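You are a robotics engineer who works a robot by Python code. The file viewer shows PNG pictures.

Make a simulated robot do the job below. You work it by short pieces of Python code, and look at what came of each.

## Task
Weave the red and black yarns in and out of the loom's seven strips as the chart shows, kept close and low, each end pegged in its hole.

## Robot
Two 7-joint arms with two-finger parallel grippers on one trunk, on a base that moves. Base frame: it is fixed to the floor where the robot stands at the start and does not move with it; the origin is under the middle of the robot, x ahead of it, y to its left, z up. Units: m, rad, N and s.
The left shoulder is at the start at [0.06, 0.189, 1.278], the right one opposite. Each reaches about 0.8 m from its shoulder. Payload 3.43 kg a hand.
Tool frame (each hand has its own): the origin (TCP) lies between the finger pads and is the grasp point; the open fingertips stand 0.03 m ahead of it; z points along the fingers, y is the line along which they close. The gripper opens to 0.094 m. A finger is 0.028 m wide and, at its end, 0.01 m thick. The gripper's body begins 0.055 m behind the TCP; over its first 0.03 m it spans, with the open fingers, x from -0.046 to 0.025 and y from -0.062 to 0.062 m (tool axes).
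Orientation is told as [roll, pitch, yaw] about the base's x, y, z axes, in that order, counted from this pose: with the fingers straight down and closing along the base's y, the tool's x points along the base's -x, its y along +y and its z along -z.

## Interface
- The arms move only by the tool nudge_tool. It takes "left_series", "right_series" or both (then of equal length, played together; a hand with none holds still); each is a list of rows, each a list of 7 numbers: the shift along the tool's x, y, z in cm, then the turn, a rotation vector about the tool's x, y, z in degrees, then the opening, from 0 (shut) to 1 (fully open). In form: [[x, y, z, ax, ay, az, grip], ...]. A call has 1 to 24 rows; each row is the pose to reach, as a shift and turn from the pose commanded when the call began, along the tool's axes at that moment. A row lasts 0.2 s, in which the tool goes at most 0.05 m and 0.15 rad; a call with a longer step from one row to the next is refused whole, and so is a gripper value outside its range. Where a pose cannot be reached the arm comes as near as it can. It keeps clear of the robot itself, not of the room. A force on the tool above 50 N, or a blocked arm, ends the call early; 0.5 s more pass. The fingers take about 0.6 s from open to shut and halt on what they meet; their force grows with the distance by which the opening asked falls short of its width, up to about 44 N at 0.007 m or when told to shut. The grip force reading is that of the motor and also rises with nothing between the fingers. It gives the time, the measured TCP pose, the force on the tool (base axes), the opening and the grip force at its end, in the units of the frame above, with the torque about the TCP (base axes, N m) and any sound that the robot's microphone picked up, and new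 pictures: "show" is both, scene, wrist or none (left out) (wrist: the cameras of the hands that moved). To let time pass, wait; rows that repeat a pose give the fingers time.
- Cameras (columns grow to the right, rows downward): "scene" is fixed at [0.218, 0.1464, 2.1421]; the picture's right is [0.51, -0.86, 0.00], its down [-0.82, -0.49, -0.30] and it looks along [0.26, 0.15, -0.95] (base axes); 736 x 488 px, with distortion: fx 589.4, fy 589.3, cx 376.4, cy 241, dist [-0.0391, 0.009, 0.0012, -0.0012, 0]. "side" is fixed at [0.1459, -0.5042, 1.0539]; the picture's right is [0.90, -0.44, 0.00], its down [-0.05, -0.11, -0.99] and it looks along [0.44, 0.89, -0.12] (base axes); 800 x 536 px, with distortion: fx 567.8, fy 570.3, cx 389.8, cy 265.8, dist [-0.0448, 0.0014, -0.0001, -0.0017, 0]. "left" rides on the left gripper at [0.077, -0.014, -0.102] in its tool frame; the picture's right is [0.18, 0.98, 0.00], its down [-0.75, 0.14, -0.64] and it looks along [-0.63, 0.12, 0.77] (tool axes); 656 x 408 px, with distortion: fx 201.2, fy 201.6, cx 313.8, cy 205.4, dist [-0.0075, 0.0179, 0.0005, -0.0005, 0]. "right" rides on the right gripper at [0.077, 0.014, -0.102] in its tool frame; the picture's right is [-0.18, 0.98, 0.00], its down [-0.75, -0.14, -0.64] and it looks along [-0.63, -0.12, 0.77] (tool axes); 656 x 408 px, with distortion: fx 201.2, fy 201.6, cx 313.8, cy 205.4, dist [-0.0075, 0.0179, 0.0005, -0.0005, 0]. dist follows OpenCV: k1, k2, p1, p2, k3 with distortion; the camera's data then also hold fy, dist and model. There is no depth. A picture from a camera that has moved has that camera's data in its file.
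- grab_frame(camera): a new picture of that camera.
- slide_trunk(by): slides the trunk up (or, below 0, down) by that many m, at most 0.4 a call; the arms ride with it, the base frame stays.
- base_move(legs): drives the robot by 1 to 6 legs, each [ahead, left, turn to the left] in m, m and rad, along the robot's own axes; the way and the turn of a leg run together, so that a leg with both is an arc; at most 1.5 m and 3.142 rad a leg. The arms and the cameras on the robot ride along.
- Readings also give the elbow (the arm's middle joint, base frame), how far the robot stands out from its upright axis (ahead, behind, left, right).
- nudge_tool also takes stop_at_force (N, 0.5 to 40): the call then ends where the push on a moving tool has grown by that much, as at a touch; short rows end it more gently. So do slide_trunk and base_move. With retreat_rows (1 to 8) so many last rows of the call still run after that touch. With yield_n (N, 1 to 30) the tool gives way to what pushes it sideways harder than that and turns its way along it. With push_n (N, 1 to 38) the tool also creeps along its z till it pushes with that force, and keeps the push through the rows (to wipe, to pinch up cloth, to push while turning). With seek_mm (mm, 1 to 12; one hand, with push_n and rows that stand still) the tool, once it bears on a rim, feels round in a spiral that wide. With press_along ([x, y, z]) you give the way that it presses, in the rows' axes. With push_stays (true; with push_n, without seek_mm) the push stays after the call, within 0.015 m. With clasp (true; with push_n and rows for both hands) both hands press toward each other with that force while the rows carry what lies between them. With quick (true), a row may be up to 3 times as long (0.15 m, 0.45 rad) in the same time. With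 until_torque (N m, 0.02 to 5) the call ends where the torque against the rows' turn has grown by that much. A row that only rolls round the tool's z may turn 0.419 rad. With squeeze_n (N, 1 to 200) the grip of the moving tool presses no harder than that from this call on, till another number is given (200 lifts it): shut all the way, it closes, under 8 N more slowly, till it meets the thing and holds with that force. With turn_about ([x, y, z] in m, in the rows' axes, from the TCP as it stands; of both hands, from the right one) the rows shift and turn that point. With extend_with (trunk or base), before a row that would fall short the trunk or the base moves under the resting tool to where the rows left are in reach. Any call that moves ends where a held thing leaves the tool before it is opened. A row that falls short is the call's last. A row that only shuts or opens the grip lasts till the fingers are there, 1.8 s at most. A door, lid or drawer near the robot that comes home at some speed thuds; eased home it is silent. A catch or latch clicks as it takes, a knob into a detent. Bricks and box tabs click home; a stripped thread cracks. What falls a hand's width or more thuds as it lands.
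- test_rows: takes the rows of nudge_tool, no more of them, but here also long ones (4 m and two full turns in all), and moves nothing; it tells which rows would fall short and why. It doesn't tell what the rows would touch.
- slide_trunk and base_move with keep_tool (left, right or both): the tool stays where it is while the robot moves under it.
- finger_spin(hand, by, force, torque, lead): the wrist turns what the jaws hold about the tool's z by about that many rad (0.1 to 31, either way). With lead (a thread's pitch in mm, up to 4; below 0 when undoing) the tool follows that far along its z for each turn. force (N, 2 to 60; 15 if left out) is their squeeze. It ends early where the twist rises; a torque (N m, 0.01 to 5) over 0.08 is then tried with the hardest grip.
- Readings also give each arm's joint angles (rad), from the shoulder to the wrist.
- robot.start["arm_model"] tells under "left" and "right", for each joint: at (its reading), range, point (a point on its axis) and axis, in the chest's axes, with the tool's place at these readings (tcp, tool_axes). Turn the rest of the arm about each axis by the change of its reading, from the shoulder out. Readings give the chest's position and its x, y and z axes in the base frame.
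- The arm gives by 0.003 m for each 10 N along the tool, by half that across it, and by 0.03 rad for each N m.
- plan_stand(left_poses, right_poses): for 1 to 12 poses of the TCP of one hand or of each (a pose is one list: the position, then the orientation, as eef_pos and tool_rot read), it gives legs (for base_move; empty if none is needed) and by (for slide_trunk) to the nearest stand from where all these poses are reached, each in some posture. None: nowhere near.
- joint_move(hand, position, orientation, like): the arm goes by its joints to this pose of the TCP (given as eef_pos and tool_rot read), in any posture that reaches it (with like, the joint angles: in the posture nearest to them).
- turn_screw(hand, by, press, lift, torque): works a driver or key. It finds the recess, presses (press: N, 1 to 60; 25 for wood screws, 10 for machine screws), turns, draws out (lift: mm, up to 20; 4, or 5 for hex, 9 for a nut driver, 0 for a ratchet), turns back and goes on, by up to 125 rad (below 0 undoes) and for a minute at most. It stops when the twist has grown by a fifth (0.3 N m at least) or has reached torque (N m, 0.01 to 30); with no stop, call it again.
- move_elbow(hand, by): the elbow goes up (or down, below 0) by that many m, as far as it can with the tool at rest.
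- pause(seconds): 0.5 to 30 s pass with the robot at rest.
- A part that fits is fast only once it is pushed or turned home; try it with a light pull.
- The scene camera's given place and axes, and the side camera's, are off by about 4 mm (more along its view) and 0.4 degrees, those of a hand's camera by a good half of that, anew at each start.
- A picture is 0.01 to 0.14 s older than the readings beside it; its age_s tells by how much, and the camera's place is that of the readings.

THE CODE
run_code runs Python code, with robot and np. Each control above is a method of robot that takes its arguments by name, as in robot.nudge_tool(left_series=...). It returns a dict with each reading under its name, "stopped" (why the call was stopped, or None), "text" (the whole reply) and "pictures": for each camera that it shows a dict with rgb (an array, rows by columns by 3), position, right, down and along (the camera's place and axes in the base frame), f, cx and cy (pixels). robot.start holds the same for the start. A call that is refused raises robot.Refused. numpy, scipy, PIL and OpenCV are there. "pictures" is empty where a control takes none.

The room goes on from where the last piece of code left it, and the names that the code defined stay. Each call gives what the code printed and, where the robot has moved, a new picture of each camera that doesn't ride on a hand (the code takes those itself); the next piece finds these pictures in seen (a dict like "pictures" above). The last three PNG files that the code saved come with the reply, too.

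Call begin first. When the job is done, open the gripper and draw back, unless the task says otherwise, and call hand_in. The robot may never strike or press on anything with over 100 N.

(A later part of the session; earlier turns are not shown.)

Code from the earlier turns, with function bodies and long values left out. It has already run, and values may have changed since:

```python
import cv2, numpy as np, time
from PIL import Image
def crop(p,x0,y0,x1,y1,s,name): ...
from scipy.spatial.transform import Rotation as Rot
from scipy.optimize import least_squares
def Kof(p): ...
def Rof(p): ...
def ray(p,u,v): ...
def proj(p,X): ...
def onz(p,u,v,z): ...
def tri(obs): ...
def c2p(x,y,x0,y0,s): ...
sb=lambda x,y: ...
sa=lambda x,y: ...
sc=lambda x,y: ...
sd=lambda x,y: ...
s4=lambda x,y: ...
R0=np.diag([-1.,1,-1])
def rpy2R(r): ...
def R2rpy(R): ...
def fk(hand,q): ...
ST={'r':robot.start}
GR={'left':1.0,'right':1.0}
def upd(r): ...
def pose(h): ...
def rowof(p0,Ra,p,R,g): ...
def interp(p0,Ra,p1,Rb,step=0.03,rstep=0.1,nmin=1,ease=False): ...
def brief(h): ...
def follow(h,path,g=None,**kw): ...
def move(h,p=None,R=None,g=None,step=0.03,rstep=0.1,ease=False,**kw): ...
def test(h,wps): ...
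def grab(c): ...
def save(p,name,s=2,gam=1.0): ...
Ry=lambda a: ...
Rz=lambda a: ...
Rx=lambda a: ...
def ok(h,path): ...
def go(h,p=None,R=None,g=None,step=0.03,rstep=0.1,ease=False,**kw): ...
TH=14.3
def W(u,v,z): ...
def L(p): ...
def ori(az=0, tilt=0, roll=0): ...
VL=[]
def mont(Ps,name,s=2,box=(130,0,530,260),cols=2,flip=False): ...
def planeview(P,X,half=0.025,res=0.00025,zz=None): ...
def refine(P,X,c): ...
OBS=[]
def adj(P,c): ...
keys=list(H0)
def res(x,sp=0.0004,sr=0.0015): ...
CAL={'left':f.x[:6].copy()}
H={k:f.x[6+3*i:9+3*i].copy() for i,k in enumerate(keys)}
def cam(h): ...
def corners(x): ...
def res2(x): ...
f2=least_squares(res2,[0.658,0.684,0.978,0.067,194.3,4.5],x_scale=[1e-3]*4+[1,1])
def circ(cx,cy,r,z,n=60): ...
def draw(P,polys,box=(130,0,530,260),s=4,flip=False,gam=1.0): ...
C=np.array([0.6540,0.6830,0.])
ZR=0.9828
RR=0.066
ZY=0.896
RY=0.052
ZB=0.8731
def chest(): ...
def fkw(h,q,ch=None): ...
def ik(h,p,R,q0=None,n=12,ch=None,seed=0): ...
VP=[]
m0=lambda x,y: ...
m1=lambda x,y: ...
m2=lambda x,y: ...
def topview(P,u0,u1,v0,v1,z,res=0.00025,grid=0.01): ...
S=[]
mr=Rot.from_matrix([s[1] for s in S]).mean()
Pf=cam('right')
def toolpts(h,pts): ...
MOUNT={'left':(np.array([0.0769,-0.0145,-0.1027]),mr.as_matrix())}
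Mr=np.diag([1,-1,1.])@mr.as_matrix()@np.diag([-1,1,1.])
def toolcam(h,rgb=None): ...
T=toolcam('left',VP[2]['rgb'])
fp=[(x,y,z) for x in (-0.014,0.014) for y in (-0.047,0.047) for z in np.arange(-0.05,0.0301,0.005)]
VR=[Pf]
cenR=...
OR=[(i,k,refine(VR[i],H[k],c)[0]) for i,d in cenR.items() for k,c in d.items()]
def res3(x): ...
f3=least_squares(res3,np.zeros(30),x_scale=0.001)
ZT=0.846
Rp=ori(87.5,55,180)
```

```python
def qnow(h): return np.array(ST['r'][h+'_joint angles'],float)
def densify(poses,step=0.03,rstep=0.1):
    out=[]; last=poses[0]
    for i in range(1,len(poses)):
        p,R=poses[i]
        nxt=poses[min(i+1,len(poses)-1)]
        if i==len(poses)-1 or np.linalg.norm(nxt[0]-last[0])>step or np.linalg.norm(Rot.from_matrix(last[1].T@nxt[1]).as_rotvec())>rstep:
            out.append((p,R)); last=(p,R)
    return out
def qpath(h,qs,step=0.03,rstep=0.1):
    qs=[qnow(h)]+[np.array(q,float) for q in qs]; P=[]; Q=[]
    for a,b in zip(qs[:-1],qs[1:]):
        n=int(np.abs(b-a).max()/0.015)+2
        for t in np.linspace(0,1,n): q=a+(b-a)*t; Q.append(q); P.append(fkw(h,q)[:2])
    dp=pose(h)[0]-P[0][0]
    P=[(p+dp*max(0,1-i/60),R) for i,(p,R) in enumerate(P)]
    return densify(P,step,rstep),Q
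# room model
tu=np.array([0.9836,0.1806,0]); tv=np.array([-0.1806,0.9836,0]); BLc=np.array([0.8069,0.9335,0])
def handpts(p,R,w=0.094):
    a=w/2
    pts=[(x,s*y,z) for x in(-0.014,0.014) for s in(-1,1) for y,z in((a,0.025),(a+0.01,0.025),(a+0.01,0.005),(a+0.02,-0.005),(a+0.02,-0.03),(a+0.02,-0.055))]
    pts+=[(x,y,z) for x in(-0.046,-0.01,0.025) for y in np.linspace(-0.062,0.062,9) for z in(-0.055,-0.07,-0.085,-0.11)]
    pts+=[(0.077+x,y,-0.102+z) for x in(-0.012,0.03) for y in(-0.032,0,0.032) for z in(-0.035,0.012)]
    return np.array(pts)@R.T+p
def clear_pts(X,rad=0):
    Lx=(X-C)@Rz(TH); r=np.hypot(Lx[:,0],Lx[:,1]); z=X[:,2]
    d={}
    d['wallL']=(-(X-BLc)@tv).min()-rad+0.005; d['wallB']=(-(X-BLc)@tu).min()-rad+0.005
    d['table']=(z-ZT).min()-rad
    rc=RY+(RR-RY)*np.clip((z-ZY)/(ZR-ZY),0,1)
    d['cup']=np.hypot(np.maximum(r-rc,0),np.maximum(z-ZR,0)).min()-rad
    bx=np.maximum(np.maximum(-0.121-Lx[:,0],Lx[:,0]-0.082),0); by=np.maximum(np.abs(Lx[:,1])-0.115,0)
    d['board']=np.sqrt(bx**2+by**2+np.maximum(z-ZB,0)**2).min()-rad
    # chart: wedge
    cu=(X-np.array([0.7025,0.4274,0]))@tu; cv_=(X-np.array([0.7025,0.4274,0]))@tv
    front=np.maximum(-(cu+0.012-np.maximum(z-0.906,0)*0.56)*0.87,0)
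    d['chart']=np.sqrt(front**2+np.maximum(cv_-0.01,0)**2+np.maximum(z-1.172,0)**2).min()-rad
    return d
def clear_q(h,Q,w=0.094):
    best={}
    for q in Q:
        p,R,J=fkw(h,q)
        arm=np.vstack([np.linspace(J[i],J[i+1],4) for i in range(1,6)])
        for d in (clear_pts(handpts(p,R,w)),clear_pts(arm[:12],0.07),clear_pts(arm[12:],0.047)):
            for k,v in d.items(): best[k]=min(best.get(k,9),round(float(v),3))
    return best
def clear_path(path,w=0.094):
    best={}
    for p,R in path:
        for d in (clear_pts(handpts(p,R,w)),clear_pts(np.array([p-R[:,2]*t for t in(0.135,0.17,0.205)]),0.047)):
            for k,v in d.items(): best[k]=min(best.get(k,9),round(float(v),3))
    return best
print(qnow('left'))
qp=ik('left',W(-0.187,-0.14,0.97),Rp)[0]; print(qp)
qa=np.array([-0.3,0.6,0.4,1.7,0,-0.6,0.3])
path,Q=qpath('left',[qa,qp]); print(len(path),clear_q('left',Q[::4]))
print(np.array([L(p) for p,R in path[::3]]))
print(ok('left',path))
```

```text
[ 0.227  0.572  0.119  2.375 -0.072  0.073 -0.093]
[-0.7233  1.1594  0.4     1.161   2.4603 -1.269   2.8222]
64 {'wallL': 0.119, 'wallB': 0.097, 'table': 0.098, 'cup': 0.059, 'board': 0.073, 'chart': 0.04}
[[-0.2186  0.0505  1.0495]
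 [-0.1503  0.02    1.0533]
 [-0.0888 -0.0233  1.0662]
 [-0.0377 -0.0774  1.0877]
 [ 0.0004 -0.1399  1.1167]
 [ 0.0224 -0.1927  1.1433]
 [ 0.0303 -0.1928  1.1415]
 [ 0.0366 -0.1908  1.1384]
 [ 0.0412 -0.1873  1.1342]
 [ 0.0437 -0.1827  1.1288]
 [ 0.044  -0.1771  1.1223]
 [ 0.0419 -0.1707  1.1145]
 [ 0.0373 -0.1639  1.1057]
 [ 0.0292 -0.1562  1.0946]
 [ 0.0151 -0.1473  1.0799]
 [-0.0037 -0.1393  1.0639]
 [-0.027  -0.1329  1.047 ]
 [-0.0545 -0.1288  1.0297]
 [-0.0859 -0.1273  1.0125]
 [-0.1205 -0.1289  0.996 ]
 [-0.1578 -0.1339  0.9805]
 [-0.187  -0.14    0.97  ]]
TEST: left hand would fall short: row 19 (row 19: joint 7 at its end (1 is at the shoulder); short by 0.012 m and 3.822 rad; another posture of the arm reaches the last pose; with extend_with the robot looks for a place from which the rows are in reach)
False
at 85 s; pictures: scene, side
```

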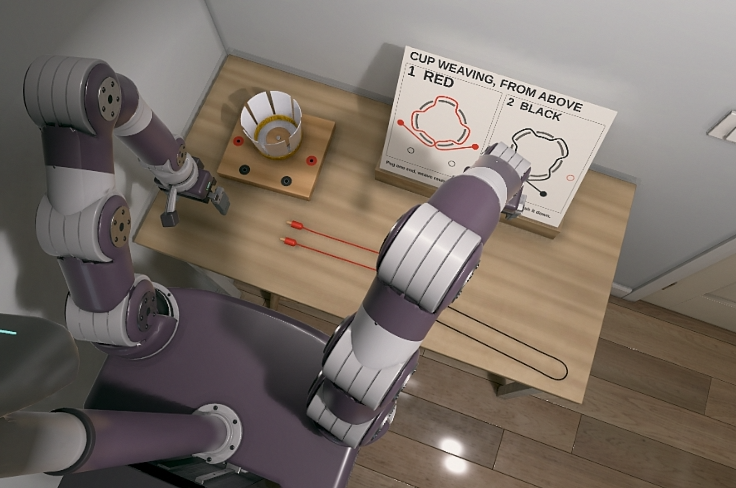

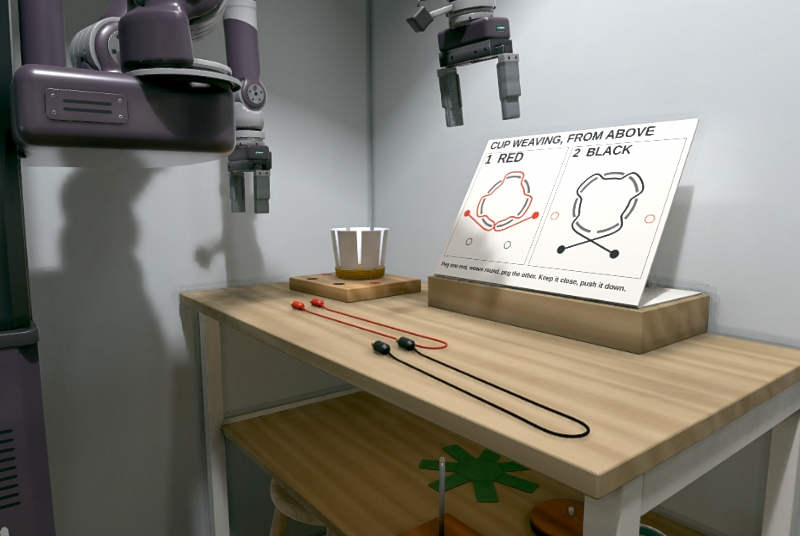

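```python
def unori(R):
    M=Rz(-TH)@R@R0.T   # Rz(az)Ry(-tilt)Rz(-roll)
    a,b,c=Rot.from_matrix(M).as_euler('ZYZ',degrees=True); a2,t,ro=a+180,b,-(c+180)
    w=lambda x:(x+180)%360-180
    return w(a2),t,w(ro)
def opath(h,keys,step=0.03,rstep=0.1):
    K=[np.array(k,float) for k in keys]; P=[]
    p0,Ra=pose(h); P.append((p0,Ra))
    P+=interp(p0,Ra,W(*K[0][:3]),ori(*K[0][3:]),0.002,0.01)
    for a,b in zip(K[:-1],K[1:]):
        n=int(max(np.linalg.norm((b-a)[:3])/0.002,np.abs((b-a)[3:]).max()/0.5))+2
        for t in np.linspace(0,1,n): k=a+(b-a)*t; P.append((W(*k[:3]),ori(*k[3:])))
    return densify(P,step,rstep)
def simq(h,path):
    q=qnow(h); Q=[]
    for p,R in path:
        s=ik(h,p,R,q0=q)
        if not s: print('ik fails at',len(Q),L(p),np.round(q,2)); return Q
        q=s[0]; Q.append(q)
    return Q
def run(h,path,g=None,w=0.094,minclear=0.01,**kw):
    c=clear_path(path,w)
    if min(c.values())<minclear: raise RuntimeError('clearance %s'%c)
    for i in range(0,len(path),24):
        ch=path[i:i+24]
        if not ok(h,ch): raise RuntimeError('not reachable')
        r=follow(h,ch,g,**kw)
        if r['stopped']: return r
    return r
print(unori(ori(30,40,-100)))
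path=opath('left',[(-0.2,0.03,1.06,0,10,0),(-0.11,-0.05,1.08,0,48,0),(-0.11,-0.09,1.06,40,55,-90),(-0.187,-0.14,0.97,87.5,55,-180)])
Q=simq('left',path); print(len(path),len(Q),clear_q('left',Q)); print(np.round(Q[::5],2))
if len(Q)==len(path):
    run('left',path); brief('left')
```

```text
(np.float64(30.00000000000003), np.float64(40.00000000000001), np.float64(-99.99999999999997))
54 54 {'wallL': 0.129, 'wallB': 0.245, 'table': 0.098, 'cup': 0.075, 'board': 0.073, 'chart': 0.121}
[[ 0.18  0.4   0.4   2.2   0.26  0.04 -0.38]
 [-0.05  0.44  0.4   2.26  0.12 -0.55 -0.  ]
 [-0.24  0.57  0.4   2.22  0.37 -0.9   0.21]
 [-0.35  0.61  0.4   2.17  0.64 -0.91  0.56]
 [-0.45  0.65  0.4   2.08  0.91 -0.9   0.87]
 [-0.53  0.69  0.4   1.98  1.19 -0.9   1.14]
 [-0.59  0.75  0.4   1.85  1.46 -0.93  1.39]
 [-0.65  0.83  0.4   1.71  1.73 -0.98  1.68]
 [-0.69  0.92  0.4   1.57  1.98 -1.04  1.98]
 [-0.71  1.01  0.4   1.41  2.19 -1.12  2.3 ]
 [-0.72  1.11  0.4   1.25  2.37 -1.22  2.63]]
left t 97.7 pos [0.507 0.498 0.972] rot [ 0.003  0.963 -1.367] F [-0.3, 0.3, 0.1] w 0.0939 gf 0.1 q [-0.735, 0.92, 1.058, 0.522, 2.492, -1.445, 2.69] stop None
at 98 s; pictures: scene, side
```

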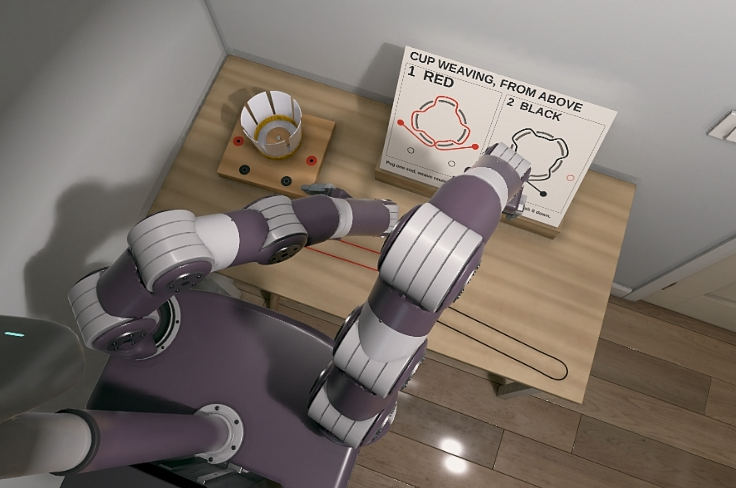

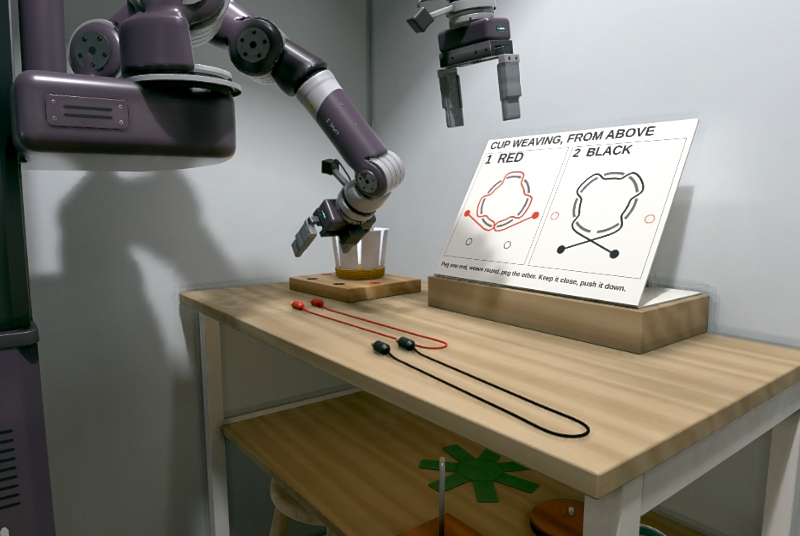

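```python
def fused(h,P=None):
    P=P or grab(h); t,M=MOUNT[h]
    Rc=Rof(P).T@M.T; p,R=pose(h)
    Rm=Rot.from_matrix([Rc,R]).mean().as_matrix()
    pc=np.array(P['position'])-Rm@t
    return (pc+p)/2,Rm
def fine(h,p,R,tol=0.0006,n=3,verbose=True):
    for i in range(n+1):
        upd(robot.pause(seconds=0.5)); pm,Rm=fused(h)
        e=p-pm; er=Rot.from_matrix(Rm.T@R).as_rotvec()
        if verbose: print('  err mm',np.round(Rz(-TH)@e*1000,1),'deg',np.round(np.degrees(er),2))
        if i==n or (np.linalg.norm(e)<tol and np.linalg.norm(er)<0.008): break
        k=0.8
        row=list(Rm.T@e*100*k)+list(np.degrees(er)*k)+[GR[h]]
        upd(robot.nudge_tool(**{h+'_series':[row]}))
    return pm,Rm
def pegpts(sh,d):
    d=np.array(d,float)/np.linalg.norm(d); a=np.cross(d,[0.3,0.5,0.81]); a/=np.linalg.norm(a); b=np.cross(d,a); out=[]
    for s,r in((0.013,0.003),(0,0.0075),(-0.024,0.0075),(-0.028,0.003)):
        for t in np.linspace(0,2*np.pi,16,endpoint=False): out.append(sh+d*s+r*(a*np.cos(t)+b*np.sin(t)))
    return np.array(out)
def pickpose(sh,az,back=0.030,tilt=55,gap=0.001):
    d=Rz(TH+az)@np.array([1.,0,0]); t=np.radians(tilt)
    p=sh-d*back; p[2]=ZT+gap+0.025*np.cos(t)+0.014*np.sin(t)
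    return p,ori(az,tilt,180),d
sh1=W(-0.1860,-0.0915,ZT+0.0075)
pg,Rg,d1=pickpose(sh1,87.5)
go('left',pg+[0,0,0.03],Rg,g=0.3,step=0.02)
fine('left',pg+[0,0,0.022],Rg)
P=cam('left'); brief('left')
Image.fromarray(draw(P,[(pegpts(sh1,d1),(0,255,0))],(230,80,410,240),6)).save('a.png')
```

```text
err mm [-1.6 -1.4 -6.1] deg [-0.    0.18  0.21]
  err mm [-0.5  0.1 -1.8] deg [-0.33  0.34 -0.26]
  err mm [ 1.5 -0.6 -0.1] deg [-0.25 -0.4  -0.  ]
  err mm [-0.5  1.  -0.1] deg [ 0.36  0.1  -0.27]
left t 102.5 pos [0.5029 0.5181 0.8946] rot [ 0.     0.958 -1.373] F [-0.1, 0.9, -0.2] w 0.0281 gf 0.0 q [-0.698, 1.201, 0.976, 0.394, 2.459, -1.375, 2.714] stop None
at 103 s; pictures: scene, side, a.png
```

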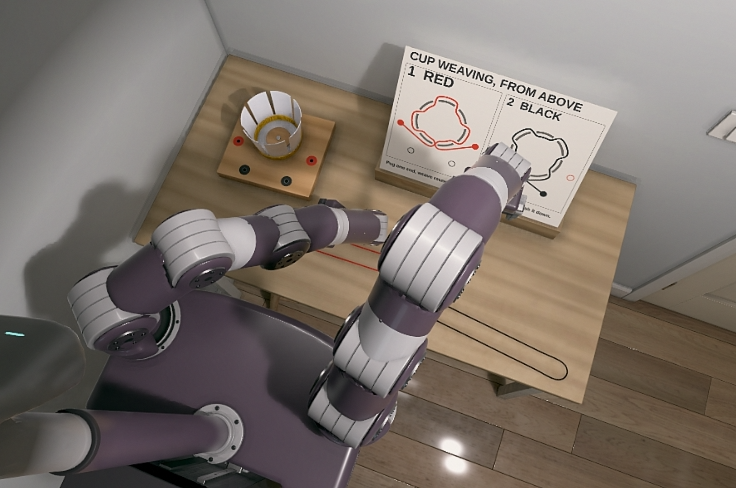

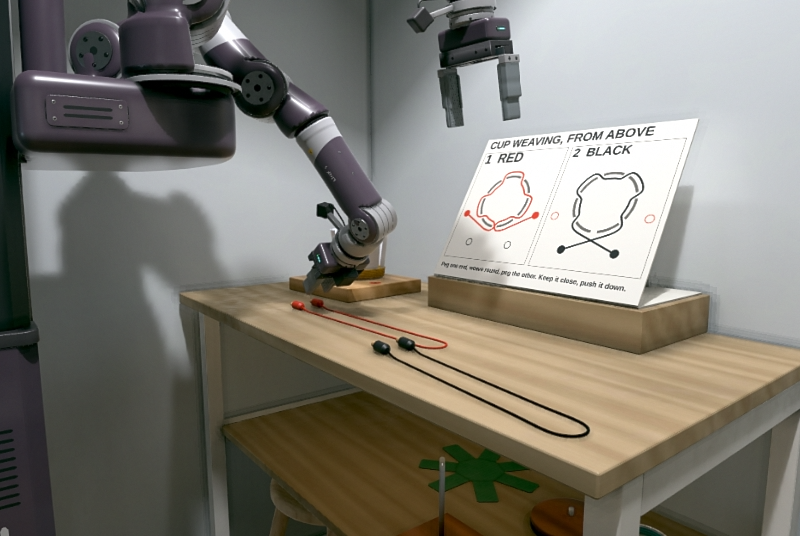

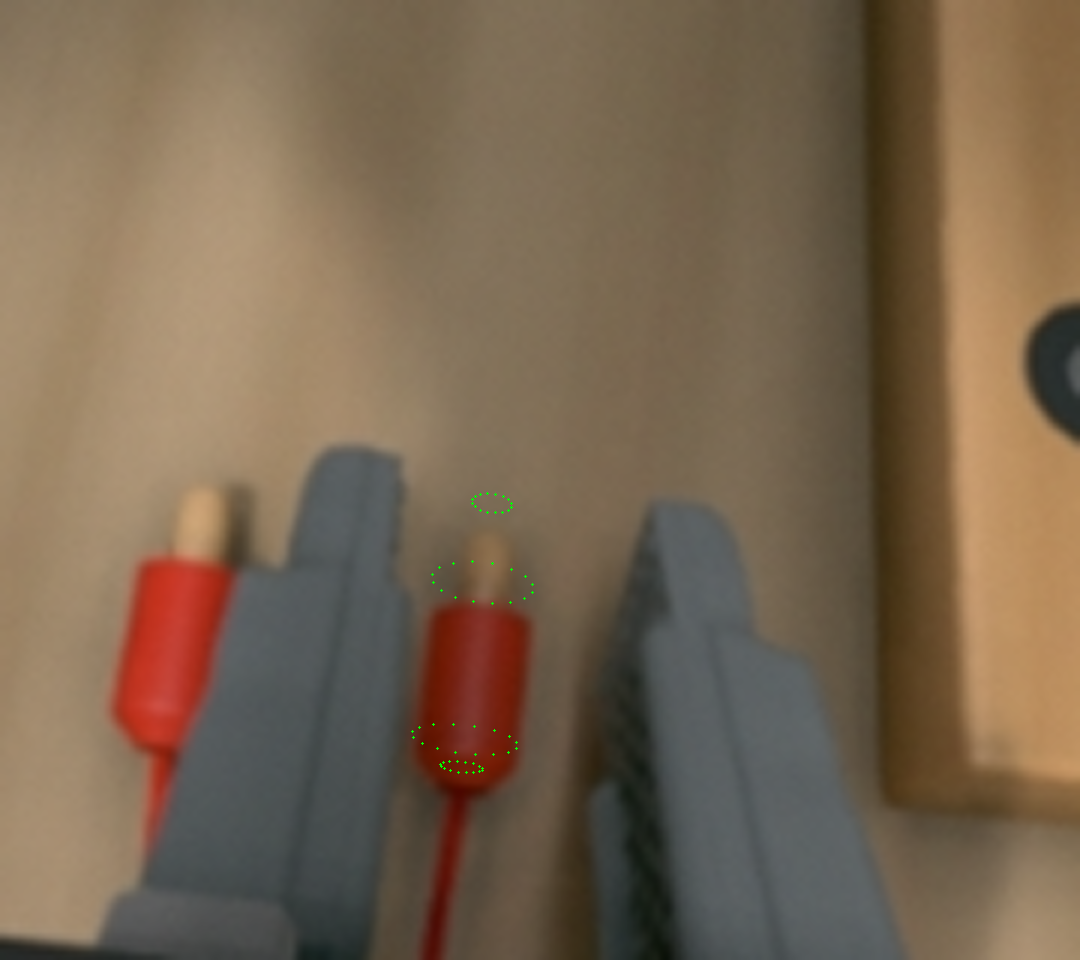

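```python
def unadj(P,c):
    Q=dict(P); R2=Rof(P); R=Rot.from_rotvec(c[3:]).as_matrix().T@R2
    Q['position']=np.array(P['position'])-R.T@c[:3]; Q['right'],Q['down'],Q['along']=R; return Q
VS=[P]
go('left',W(-0.187,-0.14,0.96),Rg,g=0.6); 
for k in [(-0.15,-0.11,0.96,80,55,-180),(-0.13,-0.12,0.97,60,65,-180)]:
    run('left',opath('left',[k])); upd(robot.pause(seconds=0.6)); VS.append(cam('left'))
mont(VS,'a.png',box=(130,0,630,260),s=1.7)
Image.fromarray(np.vstack([np.hstack([planeview(P,X)[0] for X in H.values()]) for P in VS])).save('b.png')
```

```text
at 107 s; pictures: scene, side, a.png, b.png
```

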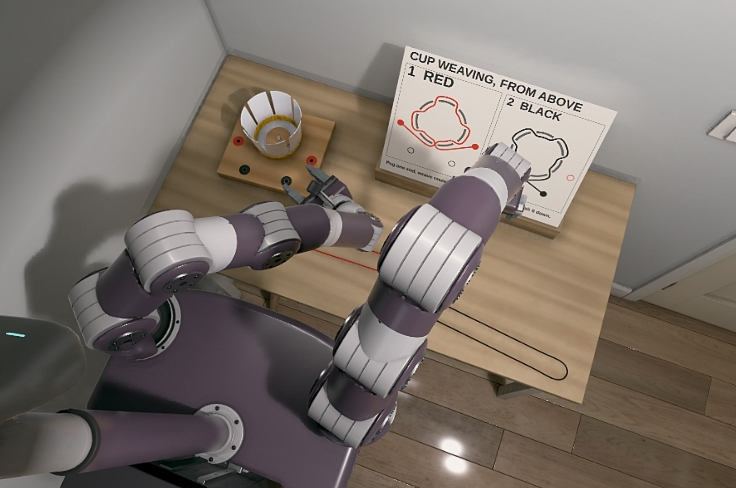

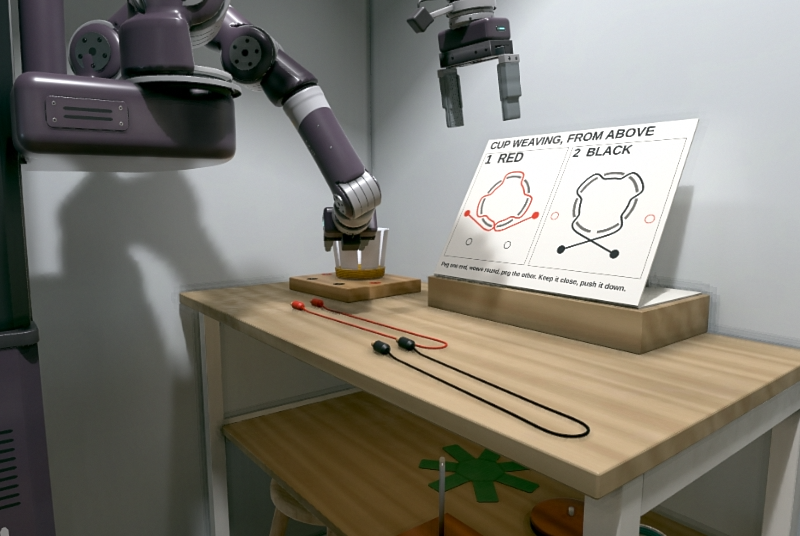

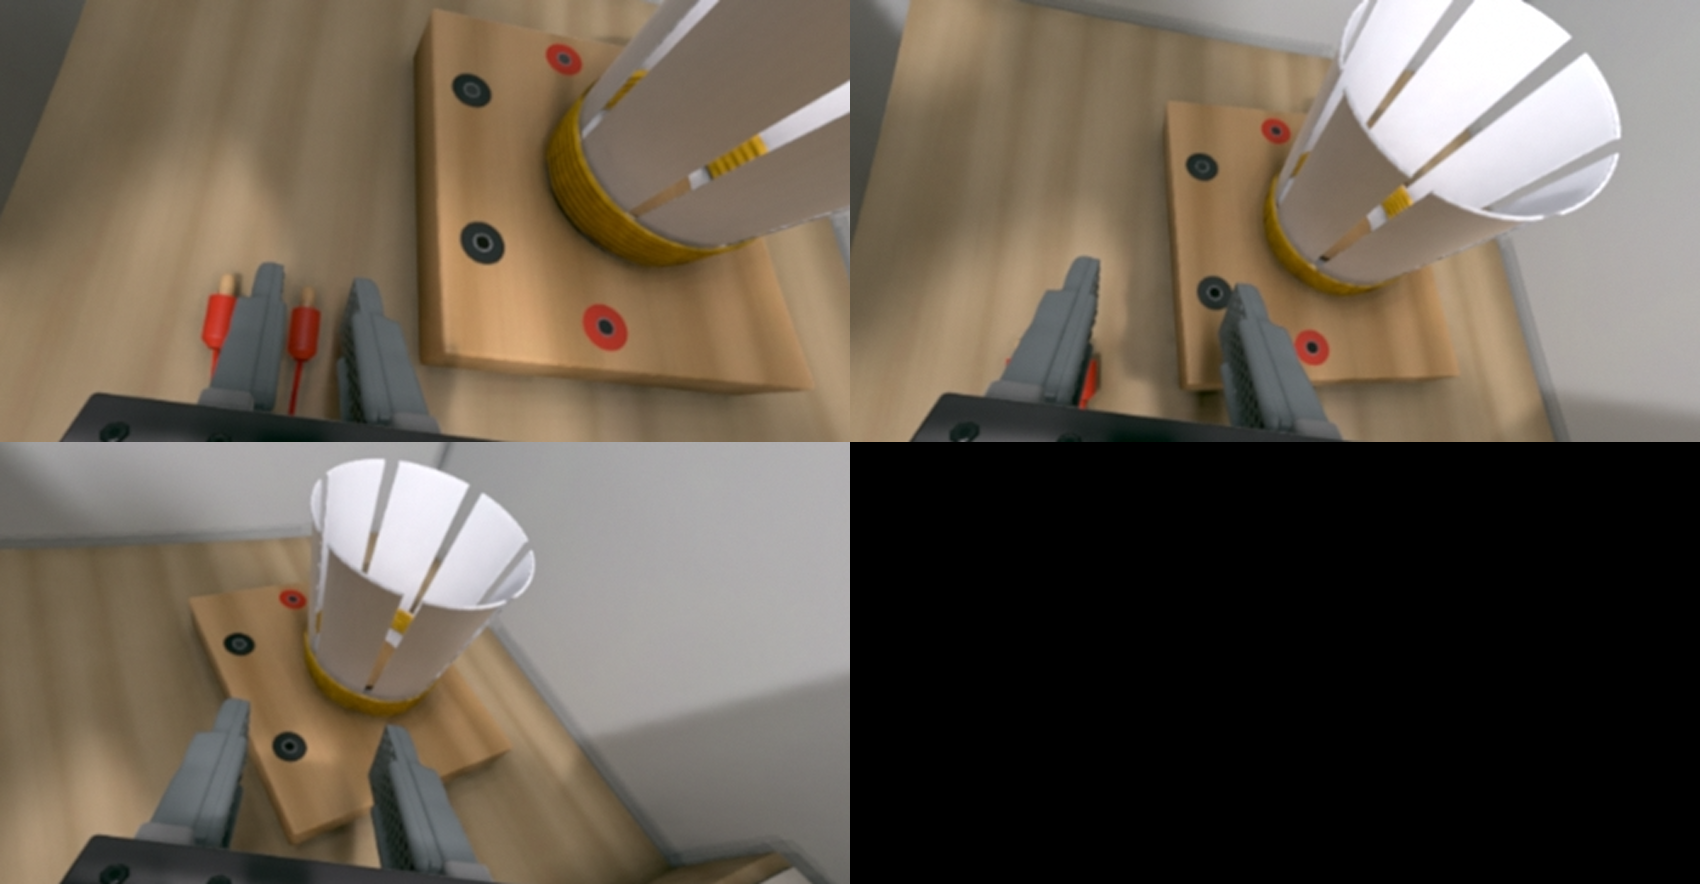

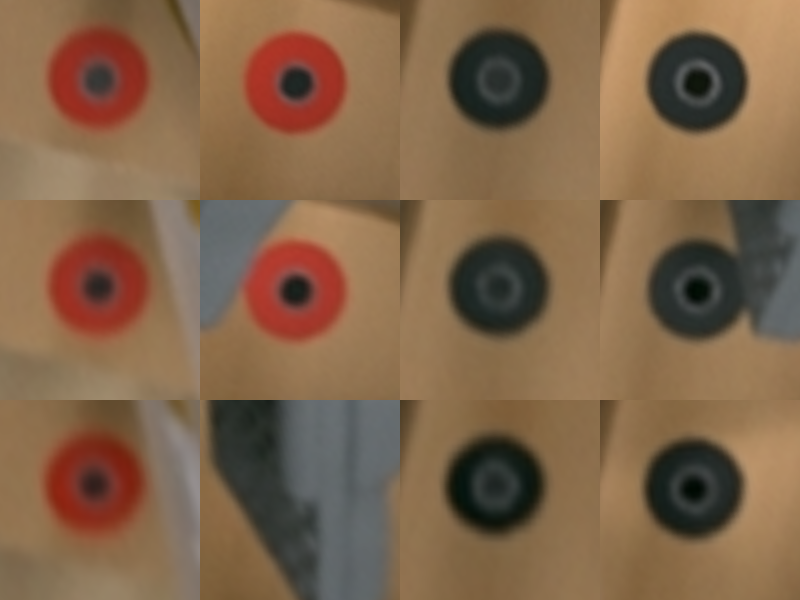

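```python
cenS={0:{'rL':(99,78),'rR':(96,83),'bL':(99,79),'bR':(97,82)},1:{'rL':(99,86),'rR':(96,91),'bL':(99,86),'bR':(97,89)},2:{'rL':(95,84),'bL':(95,85),'bR':(94,88)}}
OS=[(i,k,refine(VS[i],H[k],c)[0]) for i,d in cenS.items() for k,c in d.items()]
VIEWS=[('left',P) for P in VL]+[('left',unadj(P,CAL['left'])) for P in VS]+[('right',P) for P in VR]
ALL=list(OBS)+[(i+7,k,uv) for i,k,uv in OS]+[(i+10,k,uv) for i,k,uv in OR]
def res4(x):
    c={'left':x[:6],'right':x[6:12]}; X=x[12:24].reshape(4,3); e=x[24:].reshape(-1,6); out=[]
    A=[adj(P,c[h]+e[i]) for i,(h,P) in enumerate(VIEWS)]
    for i,k,uv in ALL: out+=list((proj(A[i],X[keys.index(k)])[0]-uv)/0.15)
    return np.r_[out,x[:3]/0.0025,x[3:6]/0.004,x[6:9]/0.0025,x[9:12]/0.004,e[:,:3].ravel()/0.0006,e[:,3:].ravel()/0.0015,(X[:,2]-X[:,2].mean())/0.0001]
x0=np.r_[CAL['left'],CAL['right'],np.array(list(H.values())).ravel(),np.zeros(6*len(VIEWS))]
f4=least_squares(res4,x0,x_scale=0.001,max_nfev=15); print(f4.cost,f4.x[:12]); print(f4.x[12:24].reshape(4,3)); print(f4.x[24:].reshape(-1,6))
cov=np.linalg.inv(f4.jac.T@f4.jac); print(np.sqrt(np.diag(cov))[:24])
```

```text
14.73901529890878 [ 0.0003 -0.0016 -0.0005  0.001   0.0034  0.0003 -0.0008 -0.0002 -0.0003  0.0005 -0.0012  0.0025]
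[[0.6024 0.7651 0.8706]
 [0.6475 0.5861 0.8706]
 [0.548  0.71   0.8706]
 [0.5734 0.6089 0.8706]]
[[ 0.0005  0.0004 -0.0002  0.0007 -0.001  -0.0003]
 [-0.0003 -0.0004 -0.0002 -0.0007  0.0003  0.0003]
 [-0.0005 -0.0003 -0.0001 -0.0005  0.0009  0.0004]
 [ 0.0002 -0.0001 -0.0001 -0.0002 -0.0002 -0.0003]
 [ 0.0005  0.      0.0002  0.0003 -0.0011 -0.0001]
 [-0.0003  0.0004  0.0004  0.0011  0.0007 -0.    ]
 [ 0.      0.0002 -0.0002  0.0001  0.0003 -0.0006]
 [-0.0002 -0.001   0.0005 -0.0004  0.0008  0.0006]
 [-0.0002  0.0004 -0.0003 -0.0002  0.0003 -0.0001]
 [ 0.0003  0.0003  0.      0.0001 -0.0005 -0.0001]
 [-0.0006  0.0001 -0.0003  0.0002  0.0013  0.0001]
 [ 0.0005  0.0004  0.0004  0.0008 -0.0012  0.0002]
 [-0.0002 -0.0005 -0.0003 -0.001  -0.0001  0.0004]
 [ 0.0003 -0.0001  0.0002  0.0001 -0.0002 -0.0004]]
[0.0004 0.0005 0.0009 0.0014 0.0013 0.0019 0.0008 0.0009 0.001  0.0025 0.0022 0.0019 0.0004 0.0005 0.0007 0.0004 0.0004 0.0007 0.0003 0.0004 0.0006 0.0003
 0.0004 0.0006]
at 107 s; pictures: none, as the robot has not moved
```

```python
oldL=CAL['left'].copy()
CAL={'left':f4.x[:6].copy(),'right':f4.x[6:12].copy()}; H={k:f4.x[12+3*i:15+3*i].copy() for i,k in enumerate(keys)}
E4=f4.x[24:].reshape(-1,6); VA=[adj(P,CAL[h]+E4[i]) for i,(h,P) in enumerate(VIEWS)]
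VP=[adj(unadj(P,oldL),CAL['left']) for P in VP]
ZB=0.8706
f2=least_squares(res2,f2.x,x_scale=[1e-3]*4+[1,1]); print(f2.x,np.abs(f2.fun).max(),f2.fun.std())
m3=lambda x,y:(VA[7],*c2p(x,y,230,80,6))
for n,o in dict(tip1=[m0(442,160),m1(1294,262),m2(350,872),m3(490,535)],top1=[m0(380,143),m1(1206,239),m2(338,797),m3(461,790)],tip2=[m0(467,74),m1(1343,153),m2(431,864),m3(207,492)],top2=[m0(398,55),m1(1240,124),m2(428,788),m3(160,748)]).items():
    X,e=tri(o); print(n,X,L(X),e)
T=toolcam('left',VP[2]['rgb'])
for uv,y in [((412,122),-0.047),((416,375),-0.047),((1346,288),0.047),((1257,487),0.047)]:
    o,d=ray(T,*c2p(*uv,190,130,7)); print(o+d*(y-o[1])/d[1])
x=f2.x
pol=[(corners(x),(255,0,0)),(circ(x[0],x[1],x[3],x[2]),(0,0,255)),(circ(x[0],x[1],0.053,0.895),(0,255,0)),(circ(x[0],x[1],0.054,ZB),(0,255,255))]
Image.fromarray(np.hstack([draw(VA[7],pol,(420,0,656,200),4),draw(VA[9],pol,(280,0,480,200),4)])).save('a.png')
```

```text
[  0.6542   0.6831   0.9809   0.0664 194.1579   4.4028] 1.841647531721776 0.5941916038579649
tip1 [0.494  0.5613 0.8491] [-0.1851 -0.0784  0.8491] [0.0003, 0.0004, 0.0005, 0.0009]
top1 [0.502  0.5209 0.8505] [-0.1873 -0.1195  0.8505] [0.0006, 0.0005, 0.0006, 0.0004]
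tip2 [0.4522 0.5524 0.8496] [-0.2278 -0.0767  0.8496] [0.0004, 0.001, 0.0004, 0.0012]
top2 [0.4613 0.5124 0.8527] [-0.2289 -0.1178  0.8527] [0.0007, 0.0007, 0.0004, 0.0005]
[ 0.0159 -0.047   0.0236]
[-0.0122 -0.047   0.0227]
[0.0143 0.047  0.0255]
[-0.0119  0.047   0.025 ]
at 107 s; pictures: a.png
```

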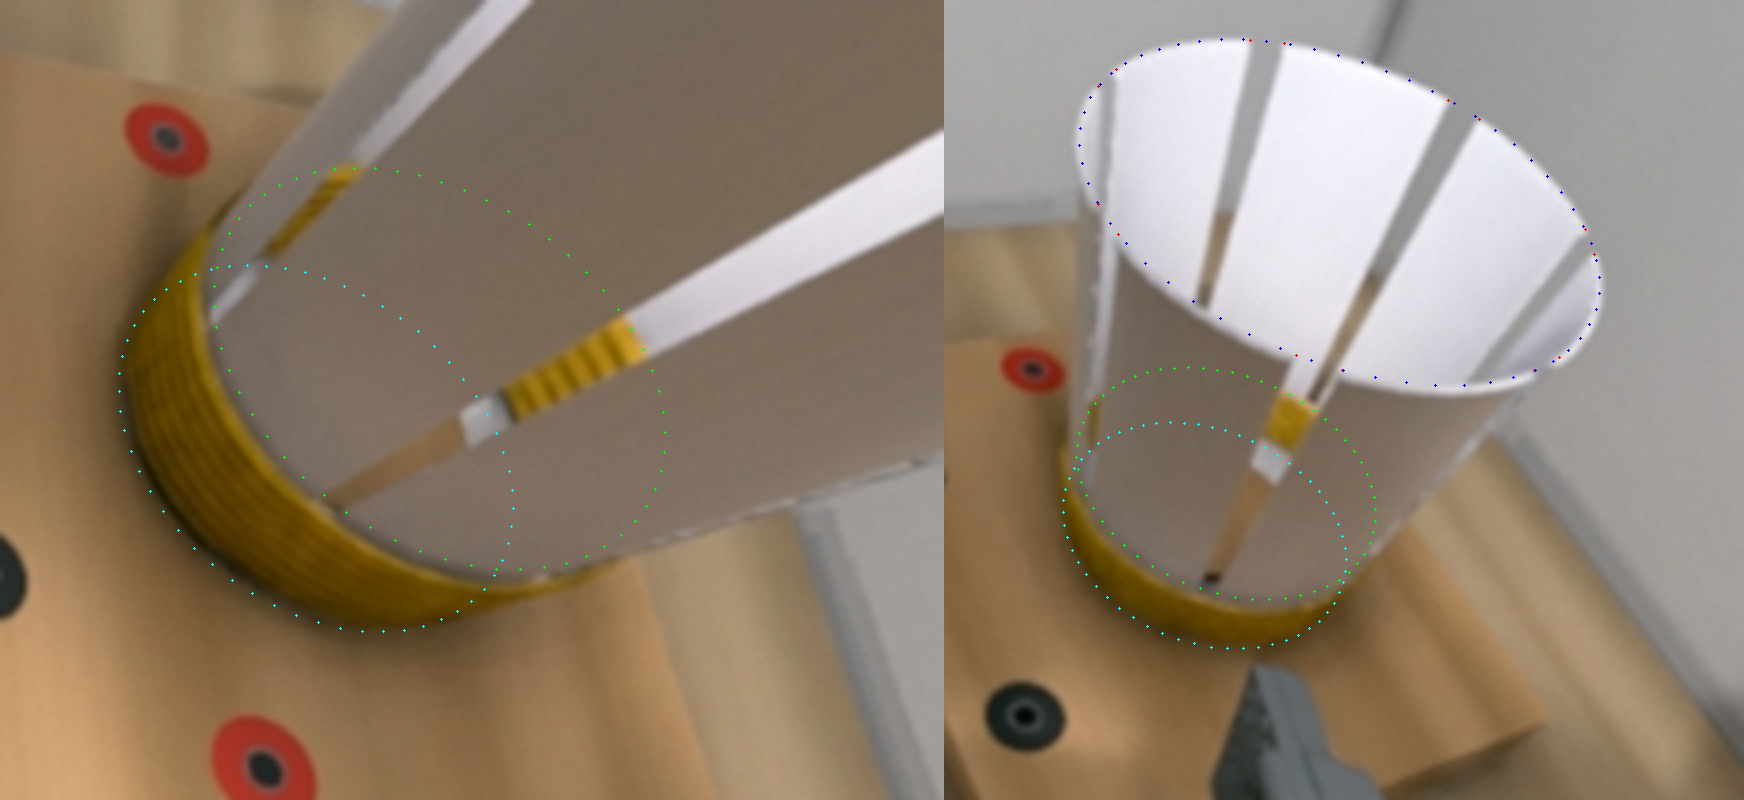

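```python
C=np.array([0.6541,0.6831,0.]); ZR=0.981; RR=0.0664; ZY=0.894; RY=0.053; ZT=0.8435; TIP=0.0265
def pickpose(sh,az,back=0.031,tilt=55,gap=0.001):
    d=Rz(TH+az)@np.array([1.,0,0]); t=np.radians(tilt)
    p=sh-d*back; p[2]=ZT+gap+TIP*np.cos(t)+0.014*np.sin(t)
    return p,ori(az,tilt,180),d
def shift(h,dw,n=1,**kw):
    p,R=pose(h); d=R.T@np.array(dw,float)*100
    return upd(robot.nudge_tool(**{h+'_series':[list(d*(i+1)/n)+[0,0,0,GR[h]] for i in range(n)]},**kw))
def grip(h,g,**kw):
    GR[h]=g; return upd(robot.nudge_tool(**{h+'_series':[[0,0,0,0,0,0,g]]*2},**kw))
sh1=np.array([0.4965,0.5486,ZT+0.0075]); print(L(sh1))
pg,Rg,d1=pickpose(sh1,87.0)
run('left',opath('left',[(-0.187,-0.135,0.95,87,55,-180)]),g=0.3)
go('left',pg+[0,0,0.025],Rg,step=0.015)
fine('left',pg+[0,0,0.02],Rg,tol=0.001)
r=shift('left',[0,0,-0.024],n=16,stop_at_force=2.0); brief('left'); print(pose('left')[0]-pg)
P=cam('left')
Image.fromarray(draw(P,[(pegpts(sh1,d1),(0,255,0))],(230,80,410,240),6)).save('a.png')
```

```text
[-0.1859 -0.0914  0.851 ]
  err mm [-0.6 -1.  -3.9] deg [-0.07  0.34  0.03]
  err mm [-0.2 -1.8 -2.6] deg [-0.07  0.3   0.05]
  err mm [ 0.5 -0.  -0.1] deg [ 0.12 -0.36  0.19]
left t 115.7 pos [0.5017 0.5162 0.8684] rot [ 0.007  0.967 -1.367] F [0.4, -0.2, 0.0] w 0.028 gf 0.0 q [-0.705, 1.335, 0.89, 0.344, 2.457, -1.382, 2.721] stop stopped in row 16 (left hand): the force on the tool changed by as much as was asked; the commanded pose now lies on the row's line, as far along as the tool got
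[-0.0009 -0.002  -0.0028]
at 116 s; pictures: scene, side, a.png
```

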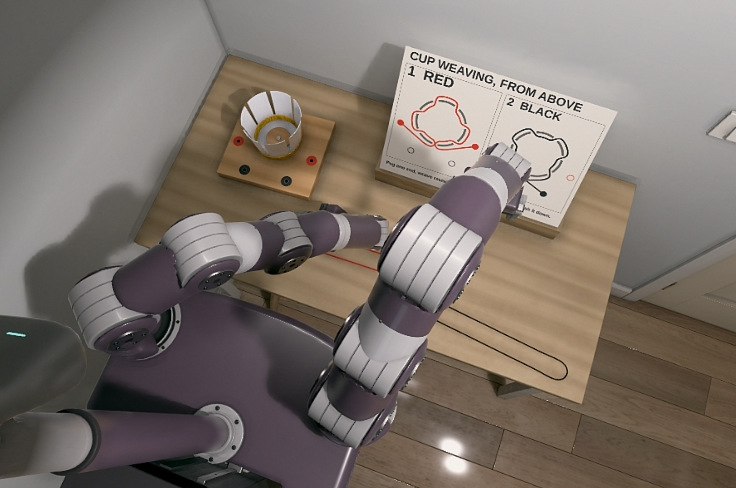

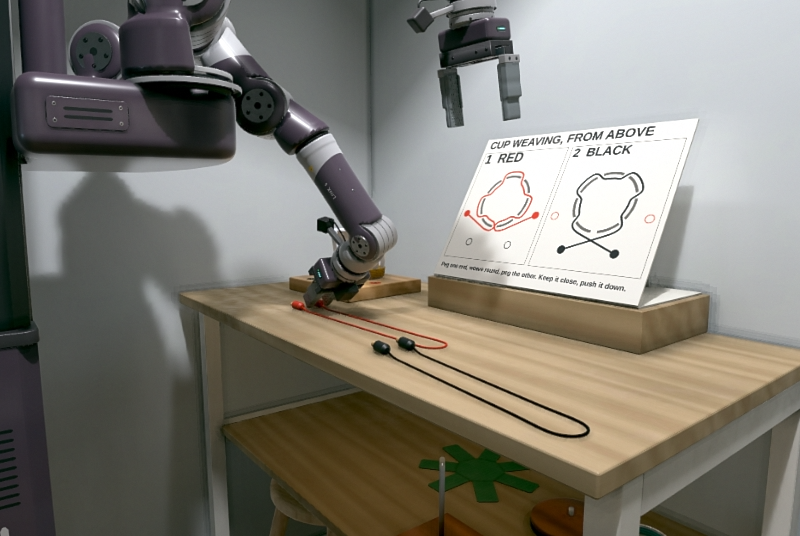

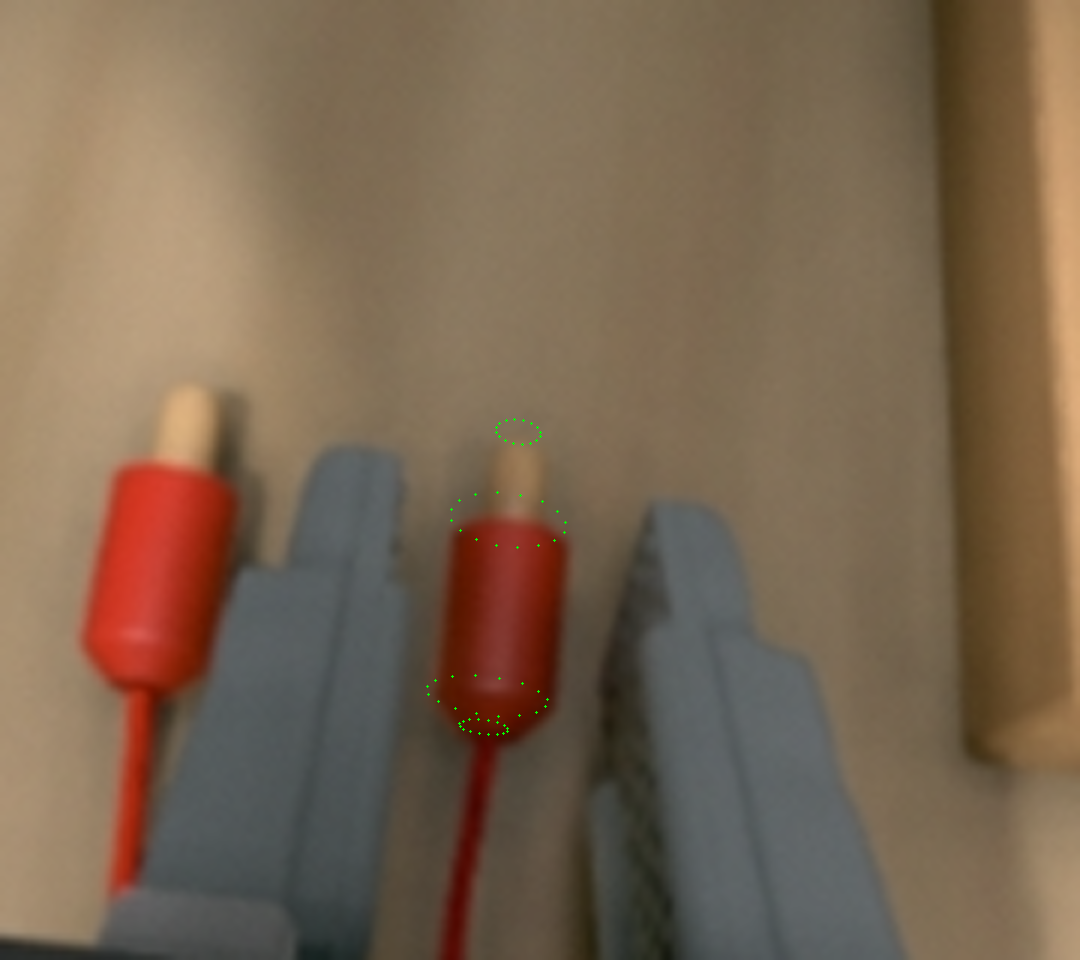

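```python
shift('left',[0,0,0.0007]); grip('left',0.2); grip('left',0.0); upd(robot.pause(seconds=0.5)); brief('left')
pgr=fused('left'); P1=cam('left')
shift('left',[0,0,0.04],n=6); upd(robot.pause(seconds=0.5)); brief('left')
P2=cam('left')
def pegtool(back=0.031,tilt=55,dz=0.0):
    t=np.radians(tilt); d=np.array([np.cos(t),0,np.sin(t)]); up=np.array([np.sin(t),0,-np.cos(t)])
    return d*back-up*(0.0175+dz),d
s_t,d_t=pegtool()
Image.fromarray(np.hstack([draw(toolcam('left',P['rgb']),[(pegpts(s_t,d_t),(0,255,0))],(260,120,370,240),7) for P in (P1,P2)])).save('a.png')
```

```text
left t 118.2 pos [0.504  0.5171 0.8697] rot [ 0.004  0.969 -1.37 ] F [-0.2, 0.1, -1.5] w 0.0145 gf 44.4 q [-0.703, 1.34, 0.883, 0.344, 2.457, -1.388, 2.716] stop None
left t 120.3 pos [0.5032 0.5171 0.9088] rot [ 0.004  0.969 -1.37 ] F [-0.1, 0.1, -0.2] w 0.0145 gf 44.0 q [-0.703, 1.138, 0.998, 0.433, 2.457, -1.386, 2.717] stop None
at 120 s; pictures: scene, side, a.png
```

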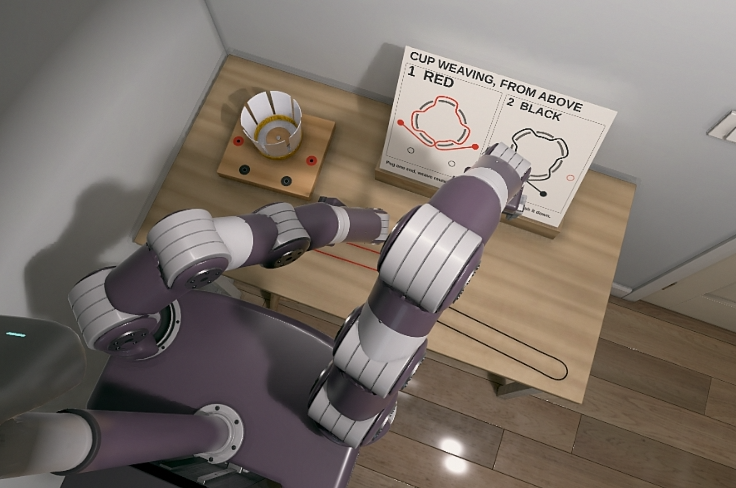

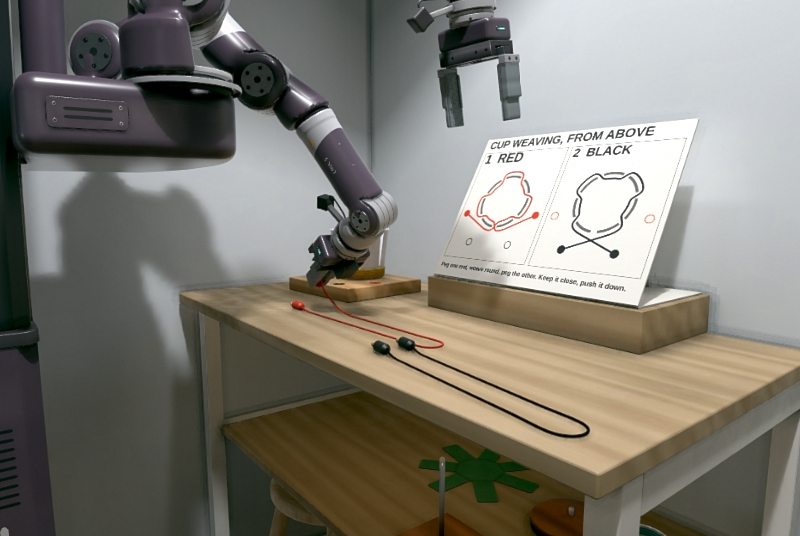

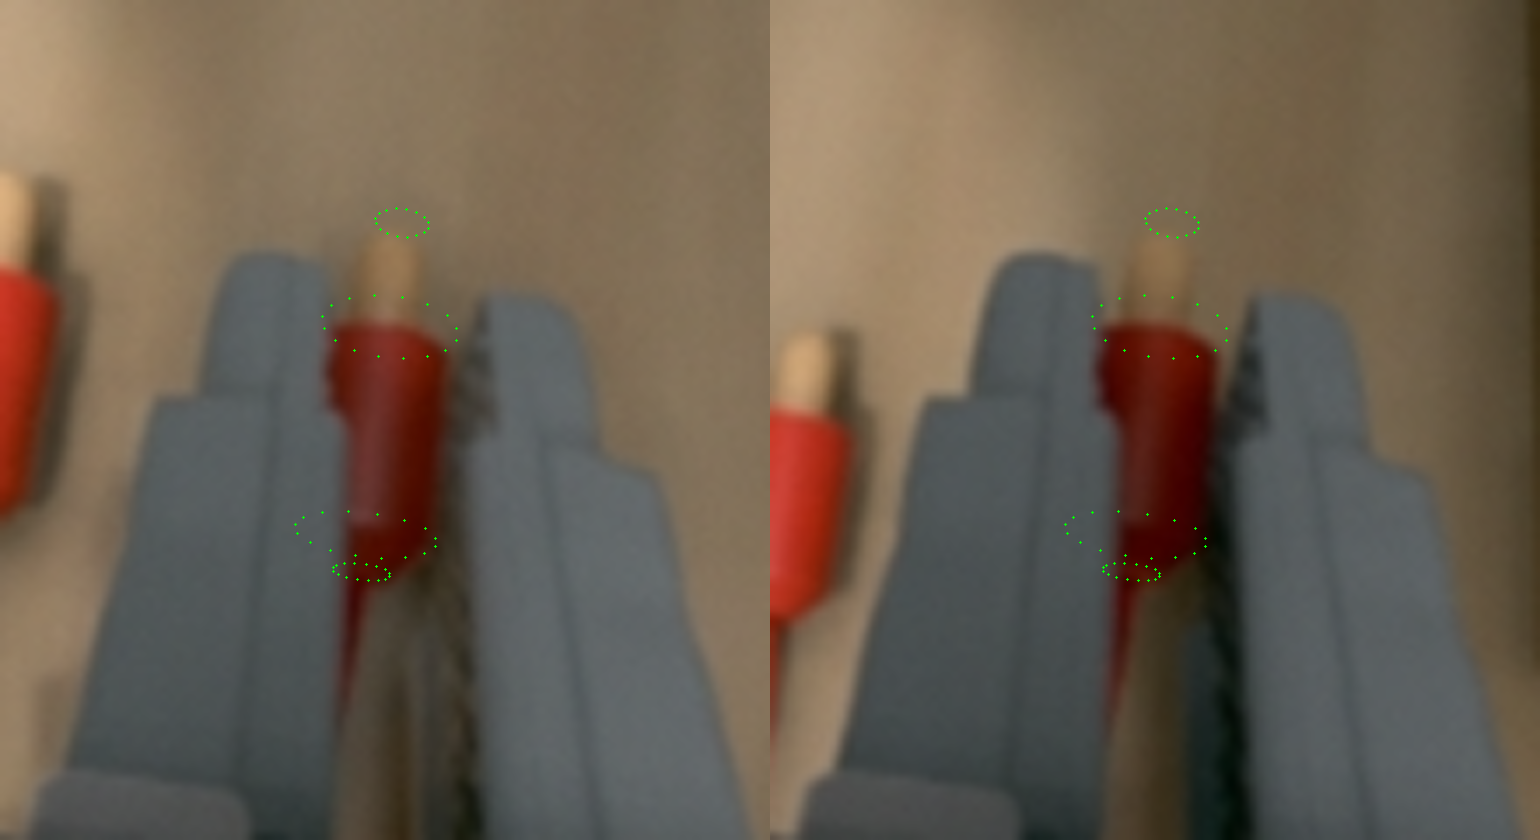

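```python
s_t,d_t=pegtool(back=0.0295,tilt=55.3,dz=0.0007)
print(s_t,d_t)
def inspose(hole,az,hgt,s_t,d_t):
    # pin tip hgt above the board, peg vertical
    tilt=np.degrees(np.arctan2(d_t[0],d_t[2])); R=ori(az,tilt,0)
    tip=s_t+d_t*0.013
    return hole+np.array([0,0,hgt])-R@tip,R,tilt
pi,Ri,tl=inspose(H['rL'],-35,0.02,s_t,d_t); print(L(pi),tl,Ri@d_t)
print(clear_path([inspose(H['rL'],-35,-0.013,s_t,d_t)[:2]],0.035))
keys_=[(-0.187,-0.11,0.925,87,50,-180),(-0.19,-0.05,0.935,75,28,-180),(-0.19,-0.0,0.94,30,25,-110),(-0.17,0.06,0.94,-20,28,-25),(-0.13,0.10,0.945,-35,tl,0),(*L(pi),-35,tl,0)]
path=opath('left',keys_,step=0.015,rstep=0.09)
Q=simq('left',path); print(len(path),len(Q),clear_q('left',Q,0.015)); print(np.round(Q[::4],2))
```

```text
[0.0018 0.     0.0346] [0.5693 0.     0.8221]
[-0.0448  0.1027  0.9331] 34.70000000000001 [ 0. -0. -1.]
{'wallL': 0.011, 'wallB': 0.215, 'table': 0.028, 'cup': 0.023, 'board': 0.001, 'chart': 0.307}
73 73 {'wallL': 0.005, 'wallB': 0.215, 'table': 0.049, 'cup': 0.024, 'board': 0.034, 'chart': 0.109}
[[-0.67  1.23  0.4   1.19  2.4  -1.13  2.87]
 [-0.5   0.92  0.51  1.6   2.07 -0.64  2.97]
 [-0.39  0.84  0.51  1.77  1.71 -0.48  2.97]
 [-0.37  0.9   0.4   1.91  1.39 -0.48  2.93]
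 [-0.33  0.89  0.4   1.97  1.13 -0.5   2.83]
 [-0.28  0.88  0.4   2.02  0.9  -0.54  2.68]
 [-0.22  0.88  0.4   2.07  0.7  -0.59  2.49]
 [-0.16  0.88  0.4   2.11  0.52 -0.64  2.26]
 [-0.09  0.88  0.4   2.13  0.38 -0.69  2.  ]
 [-0.02  0.89  0.4   2.15  0.25 -0.73  1.72]
 [ 0.06  0.89  0.4   2.15  0.12 -0.75  1.42]
 [ 0.14  0.89  0.4   2.15 -0.01 -0.76  1.13]
 [ 0.22  0.89  0.4   2.13 -0.15 -0.75  0.84]
 [ 0.3   0.89  0.4   2.11 -0.29 -0.72  0.56]
 [ 0.37  0.89  0.4   2.07 -0.44 -0.68  0.31]
 [ 0.46  0.9   0.4   2.   -0.67 -0.64  0.12]
 [ 0.54  0.91  0.4   1.88 -0.97 -0.61  0.03]
 [ 0.53  0.96  0.4   1.67 -1.23 -0.56  0.2 ]
 [ 0.48  1.03  0.4   1.45 -1.43 -0.52  0.48]]
at 120 s; pictures: none, as the robot has not moved
```

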